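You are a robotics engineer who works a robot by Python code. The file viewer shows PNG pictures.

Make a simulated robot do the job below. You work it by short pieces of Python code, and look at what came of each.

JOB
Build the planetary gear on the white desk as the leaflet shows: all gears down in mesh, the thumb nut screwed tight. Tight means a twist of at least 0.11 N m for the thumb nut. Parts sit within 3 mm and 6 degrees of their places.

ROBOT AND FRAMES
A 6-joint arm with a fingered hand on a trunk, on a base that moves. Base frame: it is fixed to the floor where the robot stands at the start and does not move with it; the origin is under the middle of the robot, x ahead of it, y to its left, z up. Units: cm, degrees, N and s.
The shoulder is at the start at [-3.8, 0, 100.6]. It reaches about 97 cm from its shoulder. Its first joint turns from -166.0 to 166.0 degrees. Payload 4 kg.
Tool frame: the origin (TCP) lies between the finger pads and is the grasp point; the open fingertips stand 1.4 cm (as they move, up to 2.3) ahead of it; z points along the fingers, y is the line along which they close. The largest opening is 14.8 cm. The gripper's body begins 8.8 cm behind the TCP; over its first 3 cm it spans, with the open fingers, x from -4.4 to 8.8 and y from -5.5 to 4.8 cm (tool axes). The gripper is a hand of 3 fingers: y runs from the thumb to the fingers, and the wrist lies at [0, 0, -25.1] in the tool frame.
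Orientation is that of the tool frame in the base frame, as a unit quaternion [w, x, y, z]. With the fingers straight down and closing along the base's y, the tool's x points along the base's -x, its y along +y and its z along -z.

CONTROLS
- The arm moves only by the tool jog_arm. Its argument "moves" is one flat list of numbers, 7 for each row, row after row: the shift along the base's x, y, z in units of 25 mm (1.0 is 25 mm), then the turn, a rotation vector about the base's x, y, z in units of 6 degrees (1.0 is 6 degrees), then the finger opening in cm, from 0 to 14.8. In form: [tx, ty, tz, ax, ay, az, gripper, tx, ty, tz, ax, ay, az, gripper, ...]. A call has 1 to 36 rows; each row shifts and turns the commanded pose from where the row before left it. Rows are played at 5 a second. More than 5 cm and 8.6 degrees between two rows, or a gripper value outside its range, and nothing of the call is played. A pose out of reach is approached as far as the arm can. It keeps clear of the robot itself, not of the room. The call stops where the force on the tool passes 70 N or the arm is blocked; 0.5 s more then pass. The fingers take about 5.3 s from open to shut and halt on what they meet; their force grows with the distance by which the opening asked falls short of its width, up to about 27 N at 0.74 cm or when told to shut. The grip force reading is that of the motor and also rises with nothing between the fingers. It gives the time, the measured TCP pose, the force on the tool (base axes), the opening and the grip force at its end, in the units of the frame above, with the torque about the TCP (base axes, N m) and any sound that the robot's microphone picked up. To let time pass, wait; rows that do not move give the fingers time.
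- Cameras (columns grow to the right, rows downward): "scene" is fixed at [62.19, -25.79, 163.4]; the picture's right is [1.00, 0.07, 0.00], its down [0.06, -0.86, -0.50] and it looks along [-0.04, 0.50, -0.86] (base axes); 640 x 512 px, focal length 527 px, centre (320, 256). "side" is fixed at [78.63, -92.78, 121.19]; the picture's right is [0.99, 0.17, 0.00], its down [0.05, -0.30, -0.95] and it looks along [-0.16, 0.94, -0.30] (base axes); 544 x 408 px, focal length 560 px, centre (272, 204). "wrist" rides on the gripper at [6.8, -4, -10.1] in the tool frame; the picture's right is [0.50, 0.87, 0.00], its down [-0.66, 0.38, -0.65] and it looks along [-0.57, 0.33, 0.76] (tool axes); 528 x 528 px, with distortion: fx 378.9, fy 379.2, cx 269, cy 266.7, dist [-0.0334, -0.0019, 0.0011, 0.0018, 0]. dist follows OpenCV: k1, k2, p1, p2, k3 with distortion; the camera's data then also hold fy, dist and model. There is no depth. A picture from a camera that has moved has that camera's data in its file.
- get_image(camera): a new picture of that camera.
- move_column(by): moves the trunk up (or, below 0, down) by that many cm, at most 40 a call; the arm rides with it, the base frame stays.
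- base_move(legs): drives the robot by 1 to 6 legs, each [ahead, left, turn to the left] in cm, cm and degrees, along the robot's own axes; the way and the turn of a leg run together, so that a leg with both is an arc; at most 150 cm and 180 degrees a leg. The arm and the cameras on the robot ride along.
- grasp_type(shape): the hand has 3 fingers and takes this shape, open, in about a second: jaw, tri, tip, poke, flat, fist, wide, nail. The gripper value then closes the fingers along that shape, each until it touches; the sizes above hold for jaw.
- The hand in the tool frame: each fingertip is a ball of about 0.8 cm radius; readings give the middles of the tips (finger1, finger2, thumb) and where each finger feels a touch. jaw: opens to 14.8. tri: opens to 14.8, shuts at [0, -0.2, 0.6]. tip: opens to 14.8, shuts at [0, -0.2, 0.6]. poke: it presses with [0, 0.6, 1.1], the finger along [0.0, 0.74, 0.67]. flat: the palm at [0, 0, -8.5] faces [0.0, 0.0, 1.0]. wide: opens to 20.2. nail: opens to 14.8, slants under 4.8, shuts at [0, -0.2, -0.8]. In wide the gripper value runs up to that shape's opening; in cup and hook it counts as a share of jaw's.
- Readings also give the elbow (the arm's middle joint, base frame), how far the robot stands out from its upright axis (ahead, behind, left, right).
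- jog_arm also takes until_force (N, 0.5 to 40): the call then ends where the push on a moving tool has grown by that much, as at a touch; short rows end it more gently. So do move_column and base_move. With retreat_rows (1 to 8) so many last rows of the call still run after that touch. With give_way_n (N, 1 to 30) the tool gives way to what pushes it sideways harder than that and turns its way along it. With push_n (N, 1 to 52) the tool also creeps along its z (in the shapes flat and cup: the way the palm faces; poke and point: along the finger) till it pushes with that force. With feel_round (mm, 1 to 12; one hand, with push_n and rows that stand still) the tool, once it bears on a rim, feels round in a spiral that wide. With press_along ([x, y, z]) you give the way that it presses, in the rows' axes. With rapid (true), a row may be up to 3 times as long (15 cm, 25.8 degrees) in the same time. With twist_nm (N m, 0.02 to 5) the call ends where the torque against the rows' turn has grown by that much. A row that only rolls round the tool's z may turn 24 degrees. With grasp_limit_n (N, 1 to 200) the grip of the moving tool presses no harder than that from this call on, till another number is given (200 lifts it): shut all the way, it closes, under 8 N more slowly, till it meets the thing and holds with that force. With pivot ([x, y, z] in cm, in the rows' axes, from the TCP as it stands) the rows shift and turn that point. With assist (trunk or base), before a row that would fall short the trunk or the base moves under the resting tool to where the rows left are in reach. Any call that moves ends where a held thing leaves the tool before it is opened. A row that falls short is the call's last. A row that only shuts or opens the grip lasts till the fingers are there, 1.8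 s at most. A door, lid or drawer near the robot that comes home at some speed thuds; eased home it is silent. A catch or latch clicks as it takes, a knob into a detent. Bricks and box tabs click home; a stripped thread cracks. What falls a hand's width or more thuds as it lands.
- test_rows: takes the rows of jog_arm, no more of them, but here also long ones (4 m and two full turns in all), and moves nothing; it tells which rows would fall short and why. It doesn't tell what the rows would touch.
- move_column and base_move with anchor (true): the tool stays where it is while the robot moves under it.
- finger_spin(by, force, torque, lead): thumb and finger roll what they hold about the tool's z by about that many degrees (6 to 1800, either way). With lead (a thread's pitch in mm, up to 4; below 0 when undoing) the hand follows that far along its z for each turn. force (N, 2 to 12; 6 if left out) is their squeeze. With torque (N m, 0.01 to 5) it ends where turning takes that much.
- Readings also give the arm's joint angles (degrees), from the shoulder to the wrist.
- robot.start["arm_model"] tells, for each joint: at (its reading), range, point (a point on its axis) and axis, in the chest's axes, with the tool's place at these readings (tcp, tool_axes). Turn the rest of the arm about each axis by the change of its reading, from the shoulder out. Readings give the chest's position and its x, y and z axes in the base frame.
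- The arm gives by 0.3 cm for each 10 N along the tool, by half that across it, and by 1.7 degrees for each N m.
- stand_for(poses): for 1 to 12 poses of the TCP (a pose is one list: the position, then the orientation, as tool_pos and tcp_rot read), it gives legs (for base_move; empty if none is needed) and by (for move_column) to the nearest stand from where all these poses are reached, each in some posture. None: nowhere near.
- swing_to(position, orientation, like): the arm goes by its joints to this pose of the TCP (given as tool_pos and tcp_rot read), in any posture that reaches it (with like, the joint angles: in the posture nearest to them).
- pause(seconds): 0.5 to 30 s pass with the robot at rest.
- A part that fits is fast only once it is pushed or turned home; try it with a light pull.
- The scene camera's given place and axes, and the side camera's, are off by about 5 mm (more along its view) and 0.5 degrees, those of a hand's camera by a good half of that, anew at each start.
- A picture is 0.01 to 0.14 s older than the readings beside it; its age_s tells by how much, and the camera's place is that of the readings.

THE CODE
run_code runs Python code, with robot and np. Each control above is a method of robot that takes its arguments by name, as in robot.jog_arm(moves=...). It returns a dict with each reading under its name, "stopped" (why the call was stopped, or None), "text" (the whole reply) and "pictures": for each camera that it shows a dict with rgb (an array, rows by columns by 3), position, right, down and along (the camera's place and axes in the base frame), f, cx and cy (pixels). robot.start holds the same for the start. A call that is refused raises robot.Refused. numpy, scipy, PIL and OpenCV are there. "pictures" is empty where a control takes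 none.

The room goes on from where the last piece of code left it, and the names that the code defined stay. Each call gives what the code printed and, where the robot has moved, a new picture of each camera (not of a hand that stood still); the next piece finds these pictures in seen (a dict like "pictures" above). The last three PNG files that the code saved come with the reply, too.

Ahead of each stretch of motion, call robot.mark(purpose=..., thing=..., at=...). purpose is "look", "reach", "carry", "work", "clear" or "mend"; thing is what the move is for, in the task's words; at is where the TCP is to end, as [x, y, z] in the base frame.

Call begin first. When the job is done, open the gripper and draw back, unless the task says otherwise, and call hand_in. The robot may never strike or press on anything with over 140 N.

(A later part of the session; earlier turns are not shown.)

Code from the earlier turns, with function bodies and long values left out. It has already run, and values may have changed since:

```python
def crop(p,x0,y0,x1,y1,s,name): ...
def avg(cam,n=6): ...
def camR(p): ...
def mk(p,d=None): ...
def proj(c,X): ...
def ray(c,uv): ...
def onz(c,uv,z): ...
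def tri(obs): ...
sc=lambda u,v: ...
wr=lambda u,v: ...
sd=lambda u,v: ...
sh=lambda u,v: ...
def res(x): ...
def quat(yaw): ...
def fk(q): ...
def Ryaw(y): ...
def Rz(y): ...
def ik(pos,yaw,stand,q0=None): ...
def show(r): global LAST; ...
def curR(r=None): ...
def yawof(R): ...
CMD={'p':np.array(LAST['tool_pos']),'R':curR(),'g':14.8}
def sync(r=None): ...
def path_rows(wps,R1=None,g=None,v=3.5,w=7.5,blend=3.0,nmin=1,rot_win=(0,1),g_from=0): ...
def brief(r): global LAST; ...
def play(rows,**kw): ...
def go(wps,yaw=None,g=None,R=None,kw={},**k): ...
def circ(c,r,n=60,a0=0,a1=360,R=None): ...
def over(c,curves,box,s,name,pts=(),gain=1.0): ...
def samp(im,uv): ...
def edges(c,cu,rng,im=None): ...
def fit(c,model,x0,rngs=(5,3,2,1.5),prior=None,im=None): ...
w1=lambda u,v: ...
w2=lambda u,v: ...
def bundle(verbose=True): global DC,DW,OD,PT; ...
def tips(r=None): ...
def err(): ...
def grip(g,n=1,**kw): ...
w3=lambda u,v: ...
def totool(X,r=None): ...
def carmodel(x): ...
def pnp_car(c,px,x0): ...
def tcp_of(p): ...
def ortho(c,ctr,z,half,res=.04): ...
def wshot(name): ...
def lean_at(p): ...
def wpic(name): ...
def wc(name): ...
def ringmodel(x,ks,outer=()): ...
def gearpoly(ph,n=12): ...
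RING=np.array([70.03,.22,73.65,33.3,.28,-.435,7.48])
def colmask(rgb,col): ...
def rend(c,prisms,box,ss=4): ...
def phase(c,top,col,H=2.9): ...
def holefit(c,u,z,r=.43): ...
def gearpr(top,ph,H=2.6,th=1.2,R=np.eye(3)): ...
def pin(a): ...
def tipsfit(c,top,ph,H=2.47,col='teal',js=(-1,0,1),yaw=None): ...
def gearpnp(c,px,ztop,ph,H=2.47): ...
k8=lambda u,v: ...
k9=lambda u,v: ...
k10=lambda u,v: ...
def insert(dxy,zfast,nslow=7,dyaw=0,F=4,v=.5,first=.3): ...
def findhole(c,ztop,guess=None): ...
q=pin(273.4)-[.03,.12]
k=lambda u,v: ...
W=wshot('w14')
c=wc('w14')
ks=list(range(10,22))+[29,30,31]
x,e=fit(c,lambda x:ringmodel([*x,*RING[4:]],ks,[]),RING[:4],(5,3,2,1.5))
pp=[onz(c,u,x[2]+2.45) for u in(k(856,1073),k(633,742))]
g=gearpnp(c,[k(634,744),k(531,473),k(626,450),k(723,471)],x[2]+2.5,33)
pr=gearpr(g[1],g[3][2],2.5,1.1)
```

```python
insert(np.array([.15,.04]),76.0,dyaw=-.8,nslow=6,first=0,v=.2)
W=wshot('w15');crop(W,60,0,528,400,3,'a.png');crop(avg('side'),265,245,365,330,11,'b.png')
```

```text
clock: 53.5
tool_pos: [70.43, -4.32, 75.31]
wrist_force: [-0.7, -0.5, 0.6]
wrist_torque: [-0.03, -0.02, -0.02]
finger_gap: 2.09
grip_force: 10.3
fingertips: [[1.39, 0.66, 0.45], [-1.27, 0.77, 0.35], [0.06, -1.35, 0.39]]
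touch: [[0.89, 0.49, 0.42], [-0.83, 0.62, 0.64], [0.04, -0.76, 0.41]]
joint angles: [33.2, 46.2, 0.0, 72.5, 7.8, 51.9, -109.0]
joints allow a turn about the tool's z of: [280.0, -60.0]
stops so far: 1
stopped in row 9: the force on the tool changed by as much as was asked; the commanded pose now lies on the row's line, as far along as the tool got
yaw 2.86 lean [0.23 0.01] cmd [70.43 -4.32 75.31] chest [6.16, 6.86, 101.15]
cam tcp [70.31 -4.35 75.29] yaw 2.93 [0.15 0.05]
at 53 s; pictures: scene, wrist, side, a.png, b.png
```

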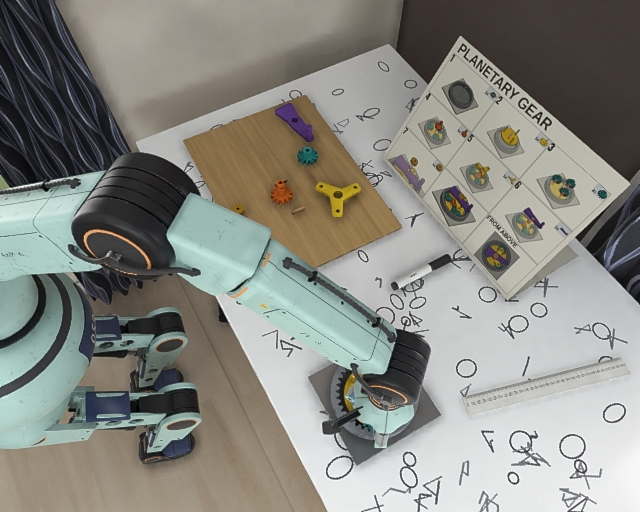

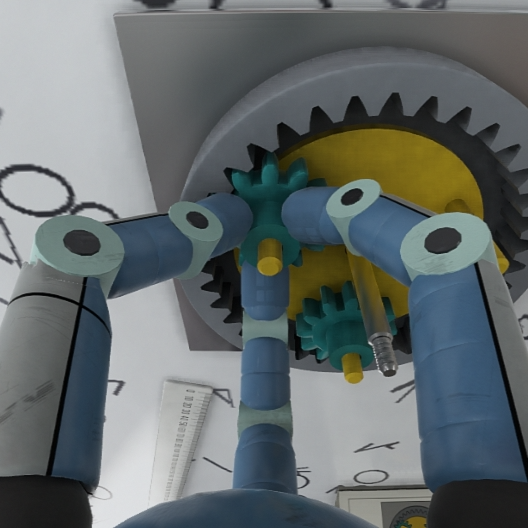

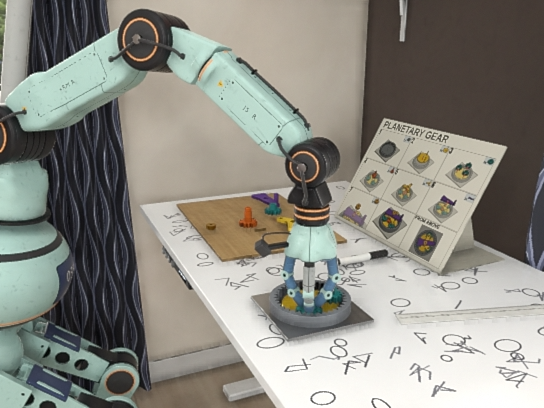

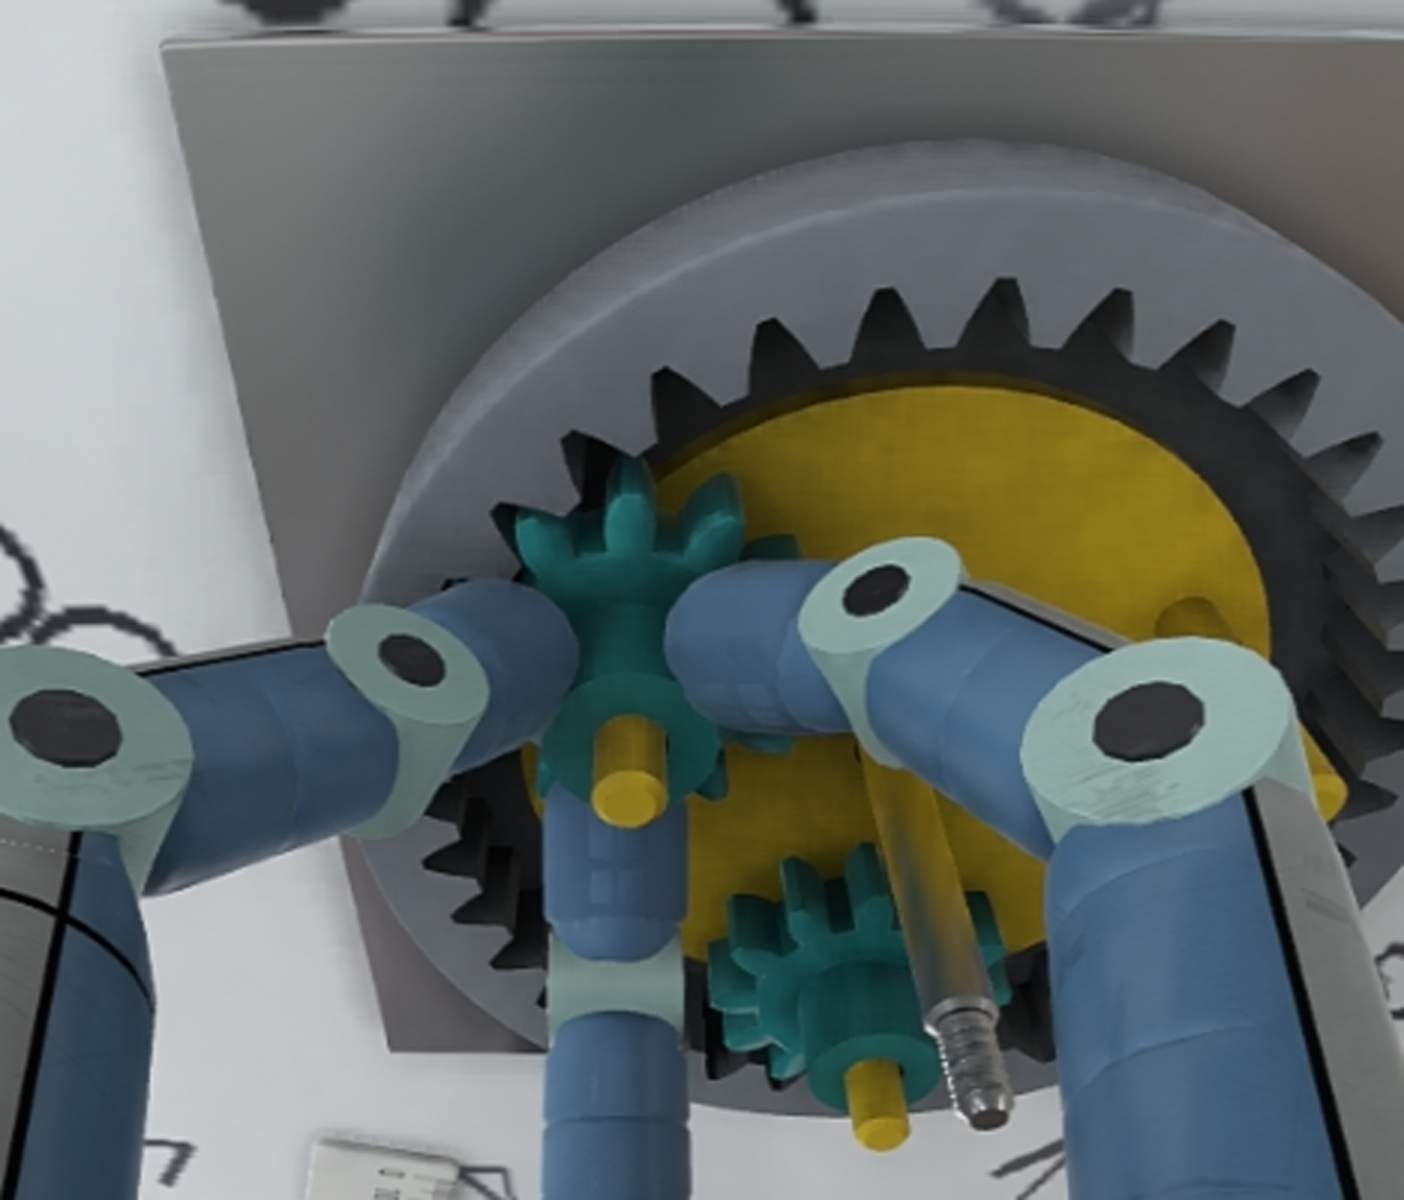

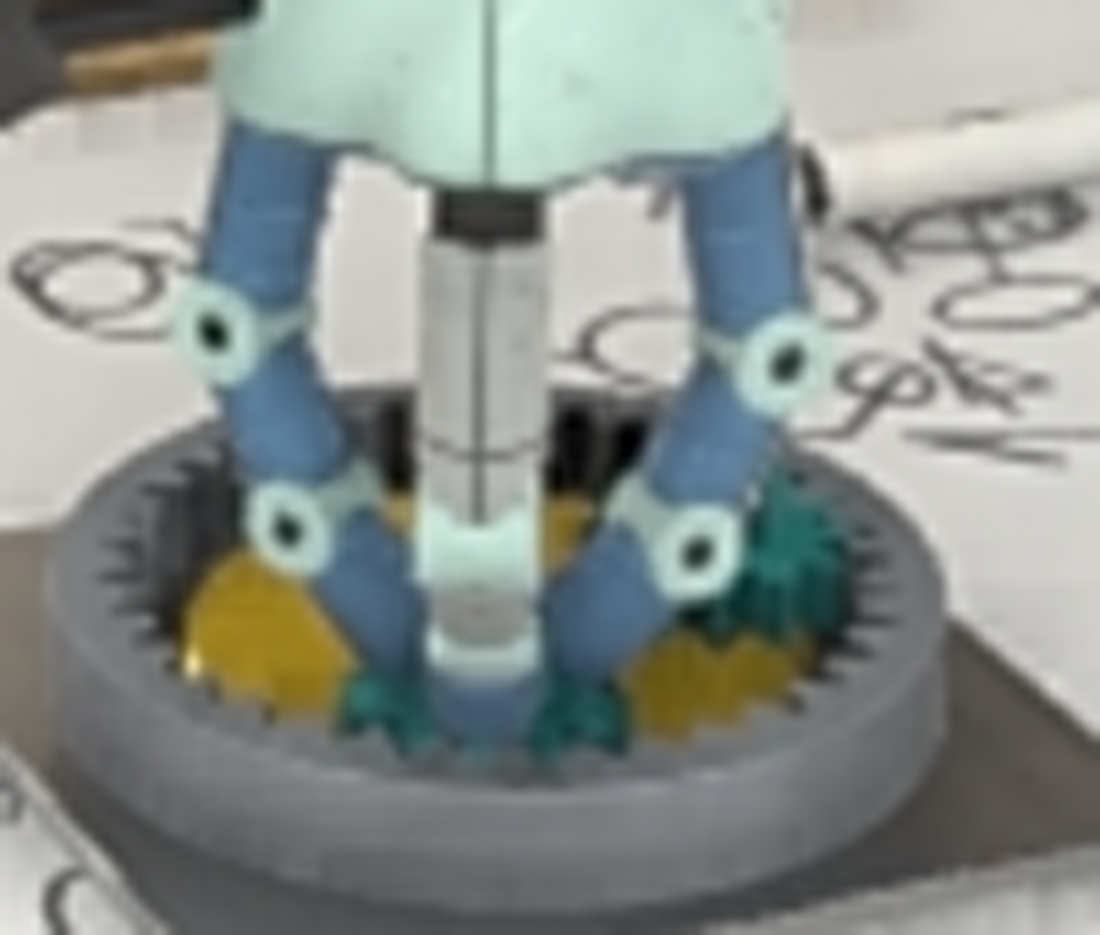

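```python
robot.mark(purpose='clear',thing='planet gear',at=[70.2,-4.3,81])
grip(3.2)
robot.mark(purpose='reach',thing='planet gear',at=[54,52.85,74.5])
p=CMD['p'].copy()
go([[p[0],p[1],83],[54,52.85,81],[54,52.85,76.3]],yaw=0,blend=3.5,rot_win=(.25,.9))
W=wshot('w16');c=wc('w16')
h,e=findhole(c,74.26);print(h,e,phase(c,[*h,74.26],'teal',2.5))
crop(W,150,80,390,340,5,'a.png');SC16=avg('scene');crop(SC16,320,340,430,445,9,'b.png')
```

```text
clock: 54.8
tool_pos: [70.42, -4.32, 75.34]
wrist_force: [-0.1, 0.3, 0.5]
mean force: [-0.14, 0.12, 1.31]
wrist_torque: [0.01, 0.0, 0.0]
finger_gap: 3.16
grip_force: 0.1
fingertips: [[1.75, 0.95, 0.46], [-1.86, 1.0, 0.4], [0.01, -1.99, 0.39]]
touch: [[1.5, 1.11, 1.31], -, [0.24, -2.12, 1.3]]
joint angles: [33.2, 46.2, 0.0, 72.5, 7.7, 52.0, -108.9]
joints allow a turn about the tool's z of: [280.0, -60.0]
stops so far: 1
yaw 2.86 lean [ 0.23 -0.11] cmd [70.22 -4.33 75.3 ] chest [6.16, 6.86, 101.15]
clock: 60.7
tool_pos: [54.01, 52.86, 76.27]
wrist_force: [-0.3, -0.4, 0.8]
wrist_torque: [0.0, 0.01, 0.02]
finger_gap: 3.07
grip_force: 0.1
fingertips: [[2.09, 1.18, 0.62], [-2.01, 1.04, 0.56], [0.02, -2.47, 0.58]]
joint angles: [-23.9, 46.1, 0.0, 69.2, -5.4, 54.6, -42.2]
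joints allow a turn about the tool's z of: [210.0, -130.0]
stops so far: 1
yaw 0.23 lean [-0.    0.11] cmd [54.   52.85 76.3 ] chest [6.16, 6.85, 101.16]
cam tcp [54.2  52.81 76.19] yaw 0.21 [0.   0.18]
[54.28 52.84] 0.09594888717598961 (array([54.27, 52.83]), np.float64(2.4872106254471884), np.float64(556.1648525562777), np.float64(2055.105595453528))
at 61 s; pictures: scene, wrist, side, a.png, b.png
```

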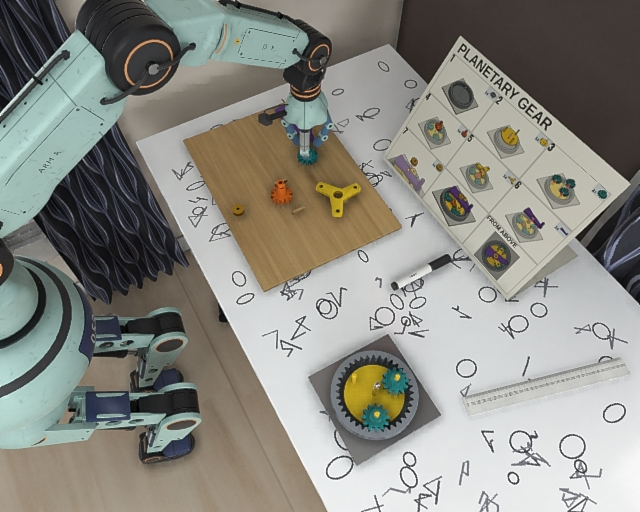

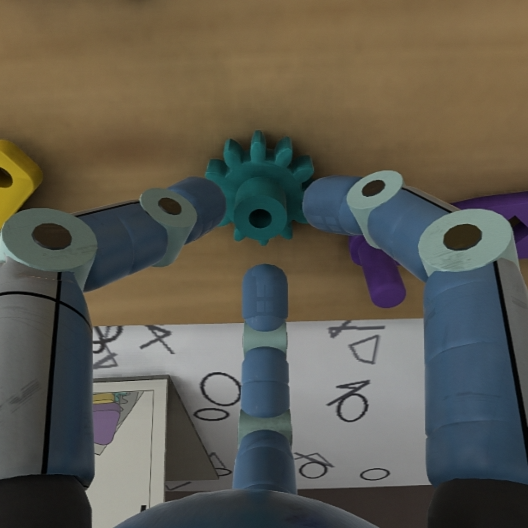

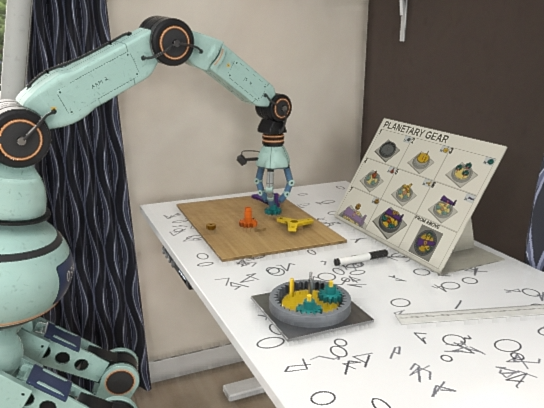

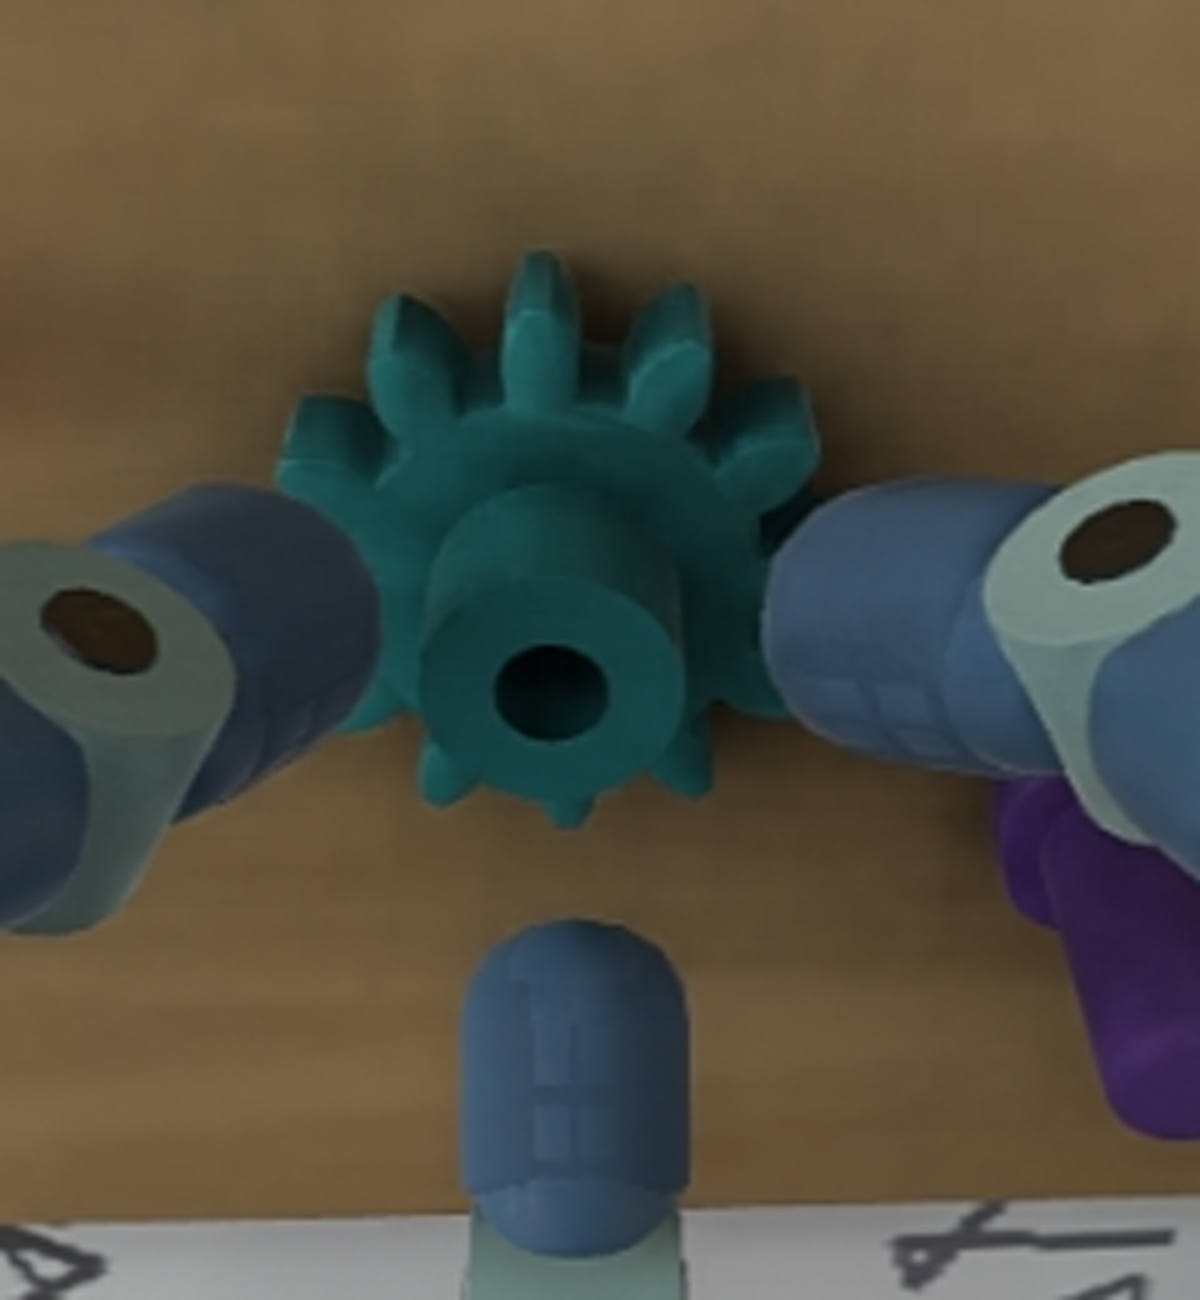

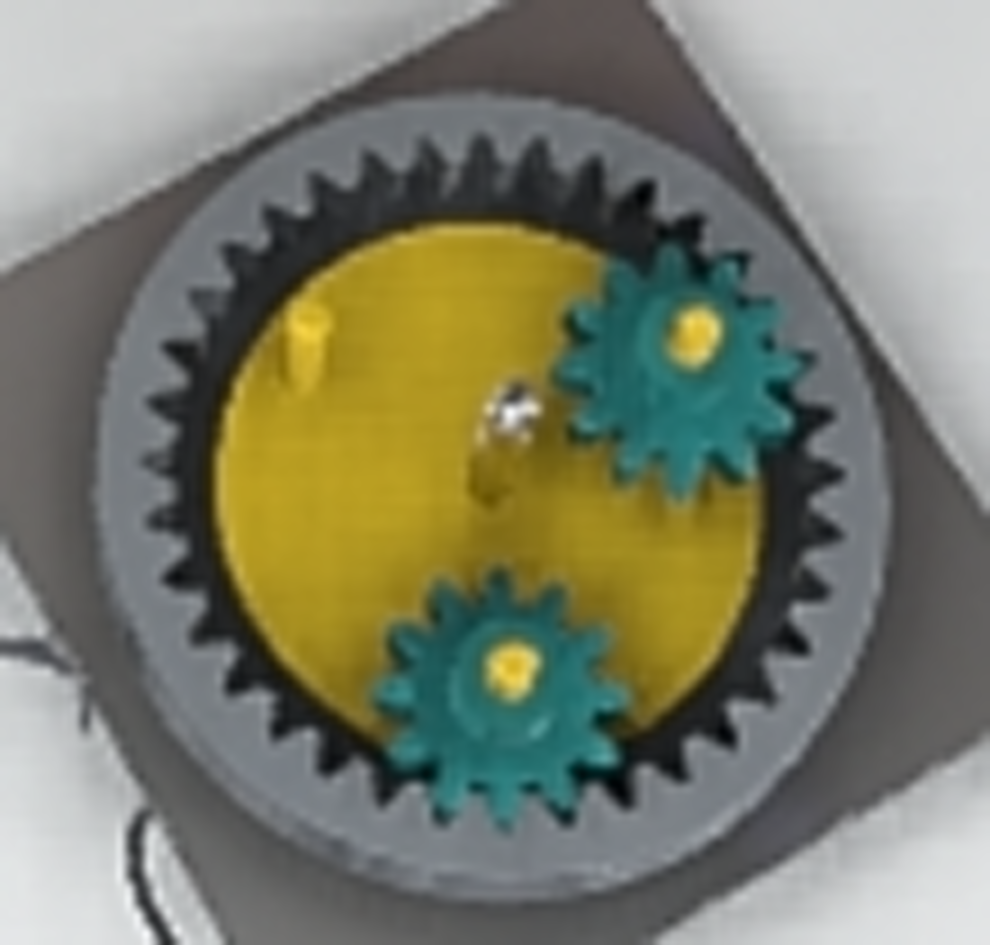

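```python
rows=path_rows([[54.26,52.78,74.44]],Ryaw(2.3),3.2,v=1.0)+[[0,0,0,0,0,0,3.2]]+[[0,0,0,0,0,0,.5]]*2
play(rows,grasp_limit_n=10)
assert 1.6<LAST['finger_gap']<2.3 and LAST['grip_force']>6
q=pin(153.3)-[.06,.16]
robot.mark(purpose='carry',thing='planet gear',at=[*q,75.3])
p=CMD['p'].copy()
go([[p[0],p[1],81.5],[*q,83],[*q,79.6]],yaw=3.1,blend=4,rot_win=(.2,.9),v=4)
W=wshot('w17');c=wc('w17');crop(W,0,0,468,350,3,'a.png');crop(avg('side'),255,225,355,330,10,'b.png')
```

```text
clock: 62.4
tool_pos: [54.43, 52.86, 74.52]
wrist_force: [0.3, -0.8, 4.4]
mean force: [-0.15, -0.28, 4.7]
wrist_torque: [-0.03, -0.09, 0.02]
finger_gap: 2.53
grip_force: 10.0
fingertips: [[1.6, 0.83, 0.52], [-1.99, 1.2, 0.61], [0.05, -2.16, 0.58]]
touch: [[1.38, 0.91, 1.36], [-1.82, 1.2, 1.55], [0.25, -2.43, 1.51]]
joint angles: [-23.5, 47.9, 0.0, 68.5, -5.5, 53.3, -44.6]
joints allow a turn about the tool's z of: [210.0, -120.0]
stops so far: 1
yaw 2.41 lean [0.11 0.12] cmd [54.26 52.78 74.44] chest [6.15, 6.84, 101.15]
Traceback (most recent call last):
  File "code34", line 3, in <module>
    assert 1.6<LAST['finger_gap']<2.3 and LAST['grip_force']>6
           ^^^^^^^^^^^^^^^^^^^^^^^^^^^^^^^^^^^^^^^^^^^^^^^^^^^
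AssertionError
at 62 s; pictures: scene, wrist, side
```

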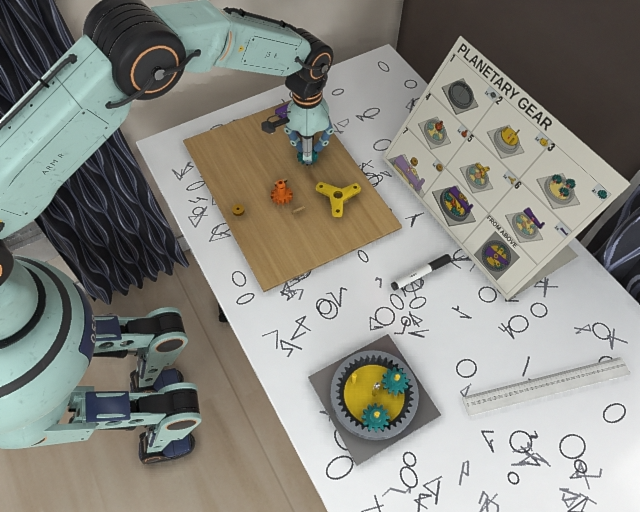

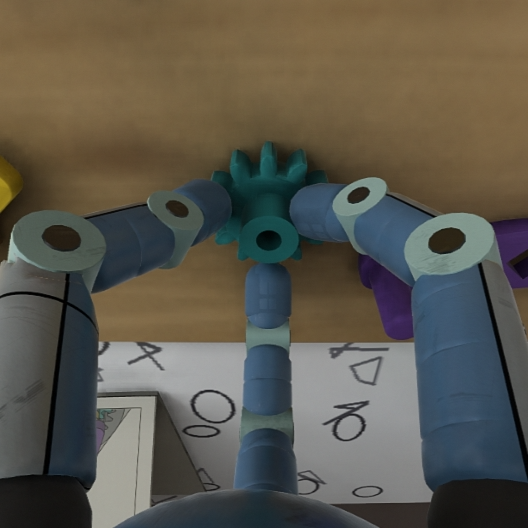

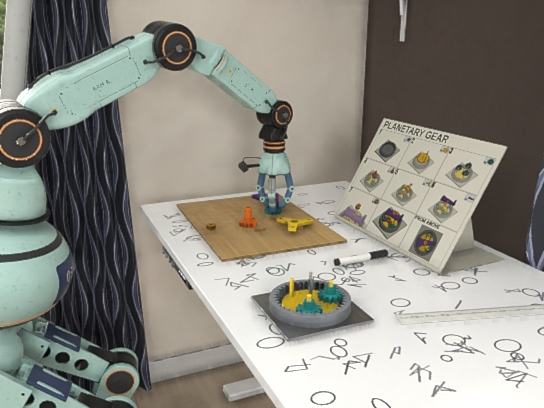

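```python
play([[0,0,.25/2.5,0,0,0,2.7],[0,0,0,0,0,0,.5],[0,0,0,0,0,0,.5]])
W=wshot('w17');crop(W,150,110,390,350,5,'a.png')
```

```text
clock: 63.3
tool_pos: [54.21, 52.77, 74.55]
wrist_force: [0.0, 0.6, 0.9]
mean force: [-0.19, -0.56, 0.29]
wrist_torque: [0.03, -0.02, 0.0]
finger_gap: 2.53
grip_force: 7.3
fingertips: [[1.6, 0.94, 0.53], [-1.8, 1.22, 0.79], [0.05, -2.16, 0.58]]
touch: [[1.37, 0.91, 1.36], [-1.76, 1.29, 1.47], [0.39, -2.34, 1.51]]
joint angles: [-23.6, 47.9, 0.0, 68.4, -5.4, 53.4, -44.7]
joints allow a turn about the tool's z of: [210.0, -120.0]
stops so far: 1
yaw 2.52 lean [-0.12  0.11] cmd [54.26 52.78 74.69] chest [6.16, 6.86, 101.15]
cam tcp [54.25 52.96 74.53] yaw 2.51 [0.   0.07]
at 63 s; pictures: scene, wrist, side, a.png
```

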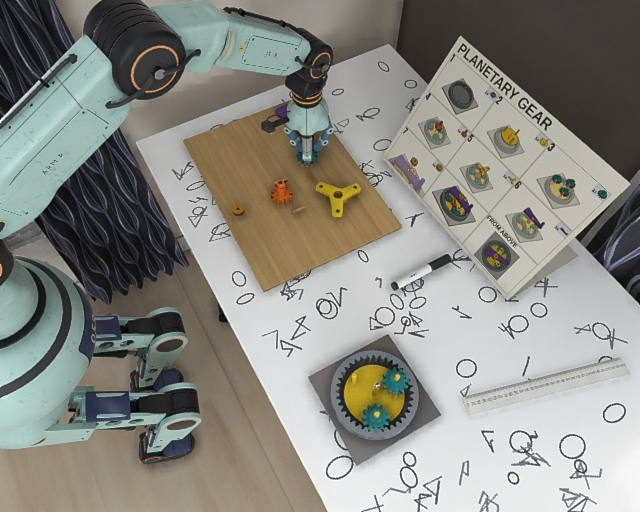

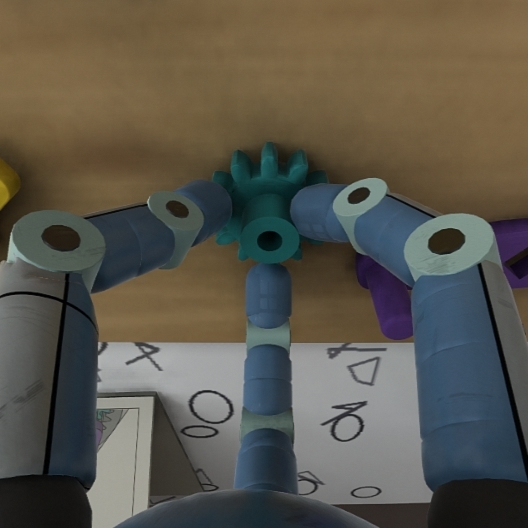

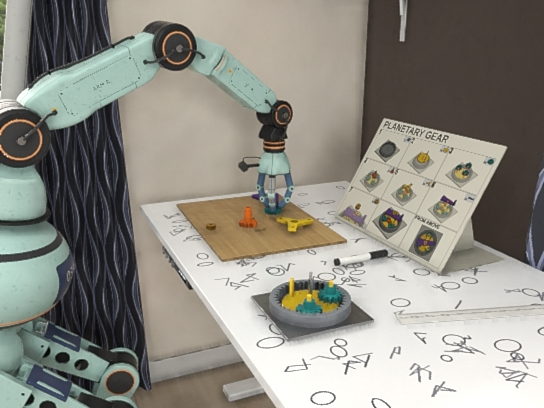

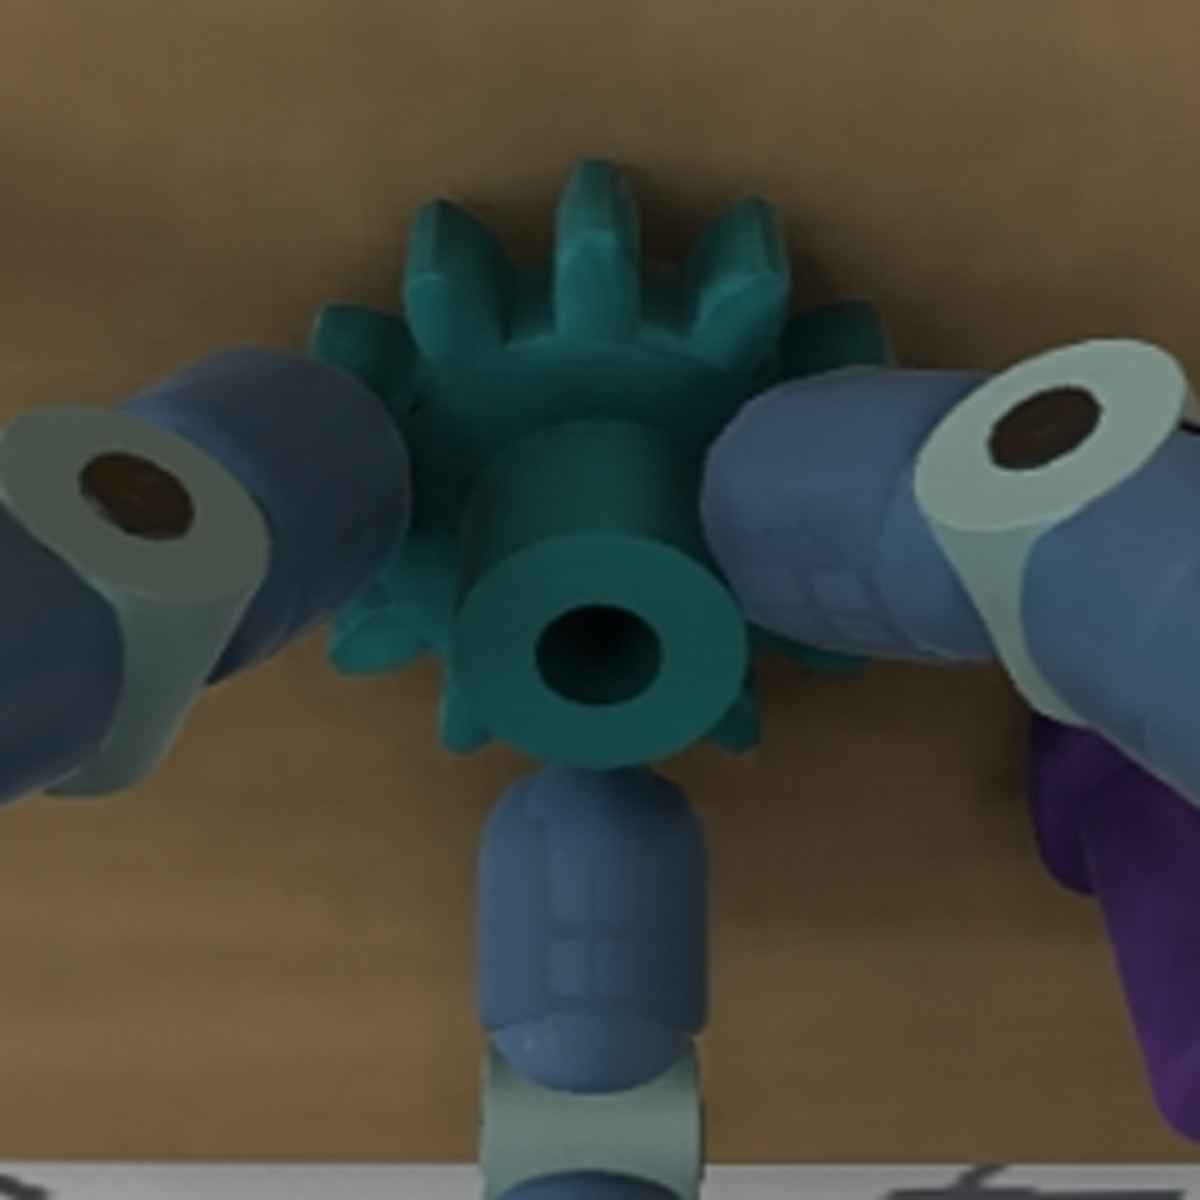

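```python
robot.mark(purpose='mend',thing='planet gear',at=[54.22,52.84,74.6])
play([[0,0,0,0,0,0,3.3],[-.04/2.5,.06/2.5,.25/2.5,0,0,0,3.3],[0,0,0,0,0,0,3.3],[0,0,0,0,0,0,2.35],[0,0,-.33/2.5,0,0,0,2.35],[0,0,0,0,0,0,2.35],[0,0,0,0,0,0,.5],[0,0,0,0,0,0,.5]])
W=wshot('w17');crop(W,150,110,390,350,5,'a.png')
```

```text
clock: 66.5
tool_pos: [54.21, 52.74, 74.58]
wrist_force: [0.2, -1.3, 1.5]
mean force: [-0.27, -0.43, 3.16]
wrist_torque: [-0.03, -0.01, 0.01]
finger_gap: 1.6
grip_force: 10.4
fingertips: [[1.35, 0.92, 0.64], [-1.14, 0.52, 0.53], [0.04, -1.49, 0.62]]
touch: [[0.98, 0.67, 0.69], [-0.6, 0.4, 0.51], [-0.12, -1.09, 0.87]]
joint angles: [-23.6, 47.9, 0.0, 68.3, -5.4, 53.6, -44.7]
joints allow a turn about the tool's z of: [210.0, -120.0]
stops so far: 1
yaw 2.52 lean [-0.11 -0.  ] cmd [54.22 52.84 74.61] chest [6.15, 6.84, 101.15]
cam tcp [54.25 52.93 74.57] yaw 2.50 [-0.04  0.01]
at 67 s; pictures: scene, wrist, side, a.png
```

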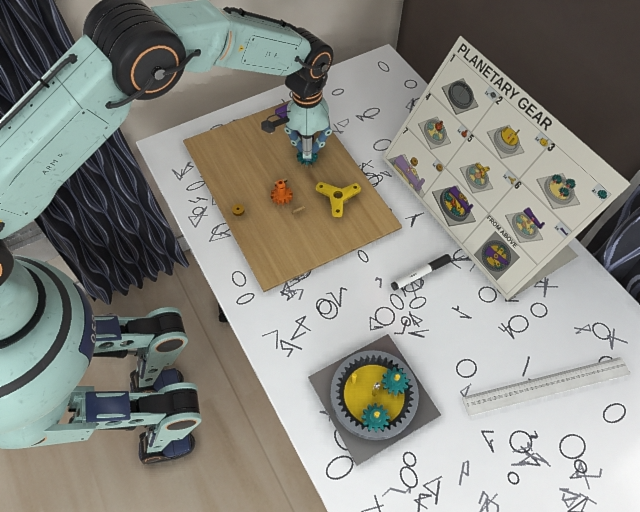

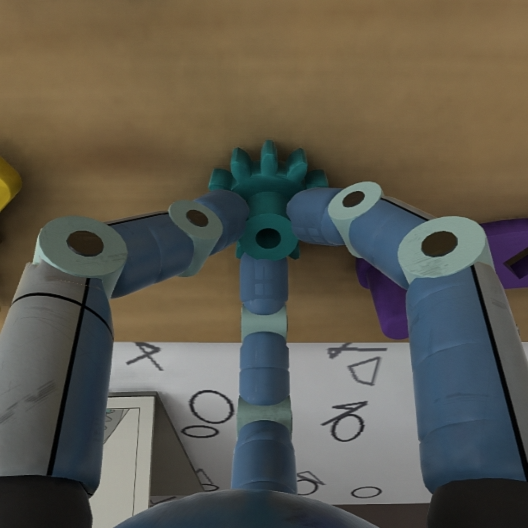

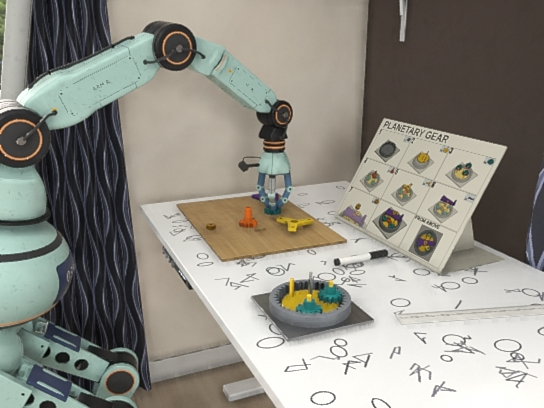

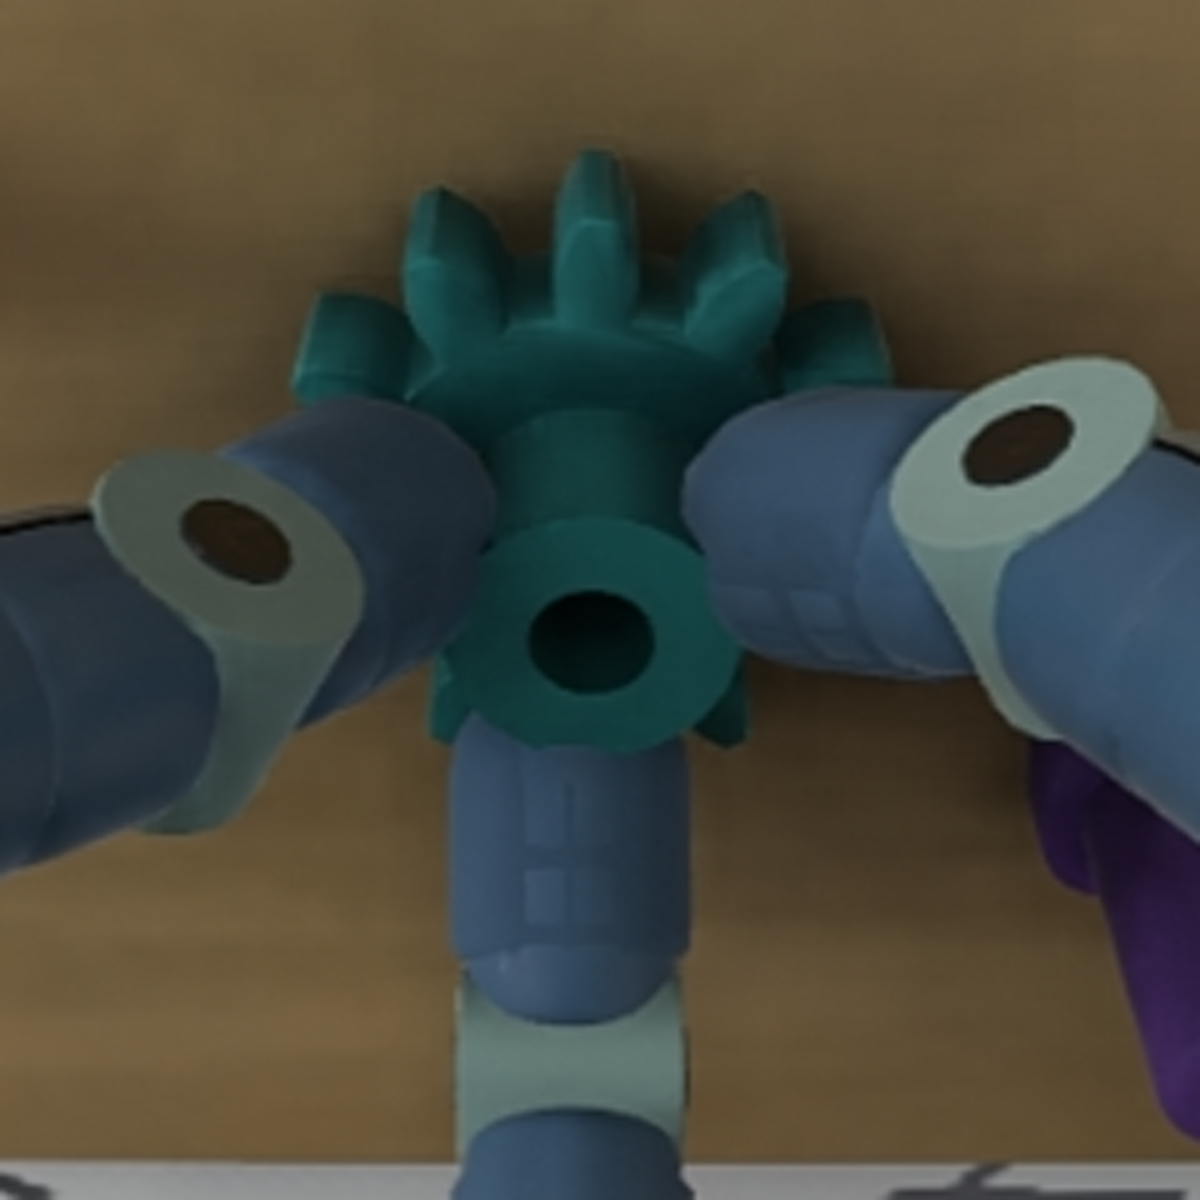

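```python
q=pin(153.3)-[-.08,.12]
robot.mark(purpose='carry',thing='planet gear',at=[*q,75.4])
p=CMD['p'].copy()
go([[p[0],p[1],81.5],[*q,83],[*q,79.7]],yaw=3.6,blend=4,rot_win=(.2,.9),v=4)
W=wshot('w18');c=wc('w18');crop(W,0,0,468,350,3,'a.png');crop(avg('side'),255,225,355,330,10,'b.png');crop(W,200,125,340,275,8,'c.png')
```

```text
clock: 71.0
tool_pos: [66.37, 1.92, 79.57]
wrist_force: [0.0, 0.8, -0.4]
wrist_torque: [0.0, -0.02, -0.01]
finger_gap: 1.54
grip_force: 7.1
fingertips: [[1.5, 0.92, 0.56], [-1.14, 0.52, 0.53], [0.04, -1.49, 0.62]]
touch: [[1.01, 0.65, 0.65], [-0.6, 0.4, 0.55], [0.02, -0.95, 0.58]]
joint angles: [28.2, 35.3, 0.0, 85.6, 7.1, 49.6, -104.7]
joints allow a turn about the tool's z of: [270.0, -60.0]
stops so far: 1
yaw 3.67 lean [-0.24  0.22] cmd [66.36  1.99 79.7 ] chest [6.16, 6.86, 101.16]
cam tcp [66.42  1.87 79.61] yaw 3.56 [-0.07  0.15]
at 71 s; pictures: scene, wrist, side, a.png, b.png, c.png
```

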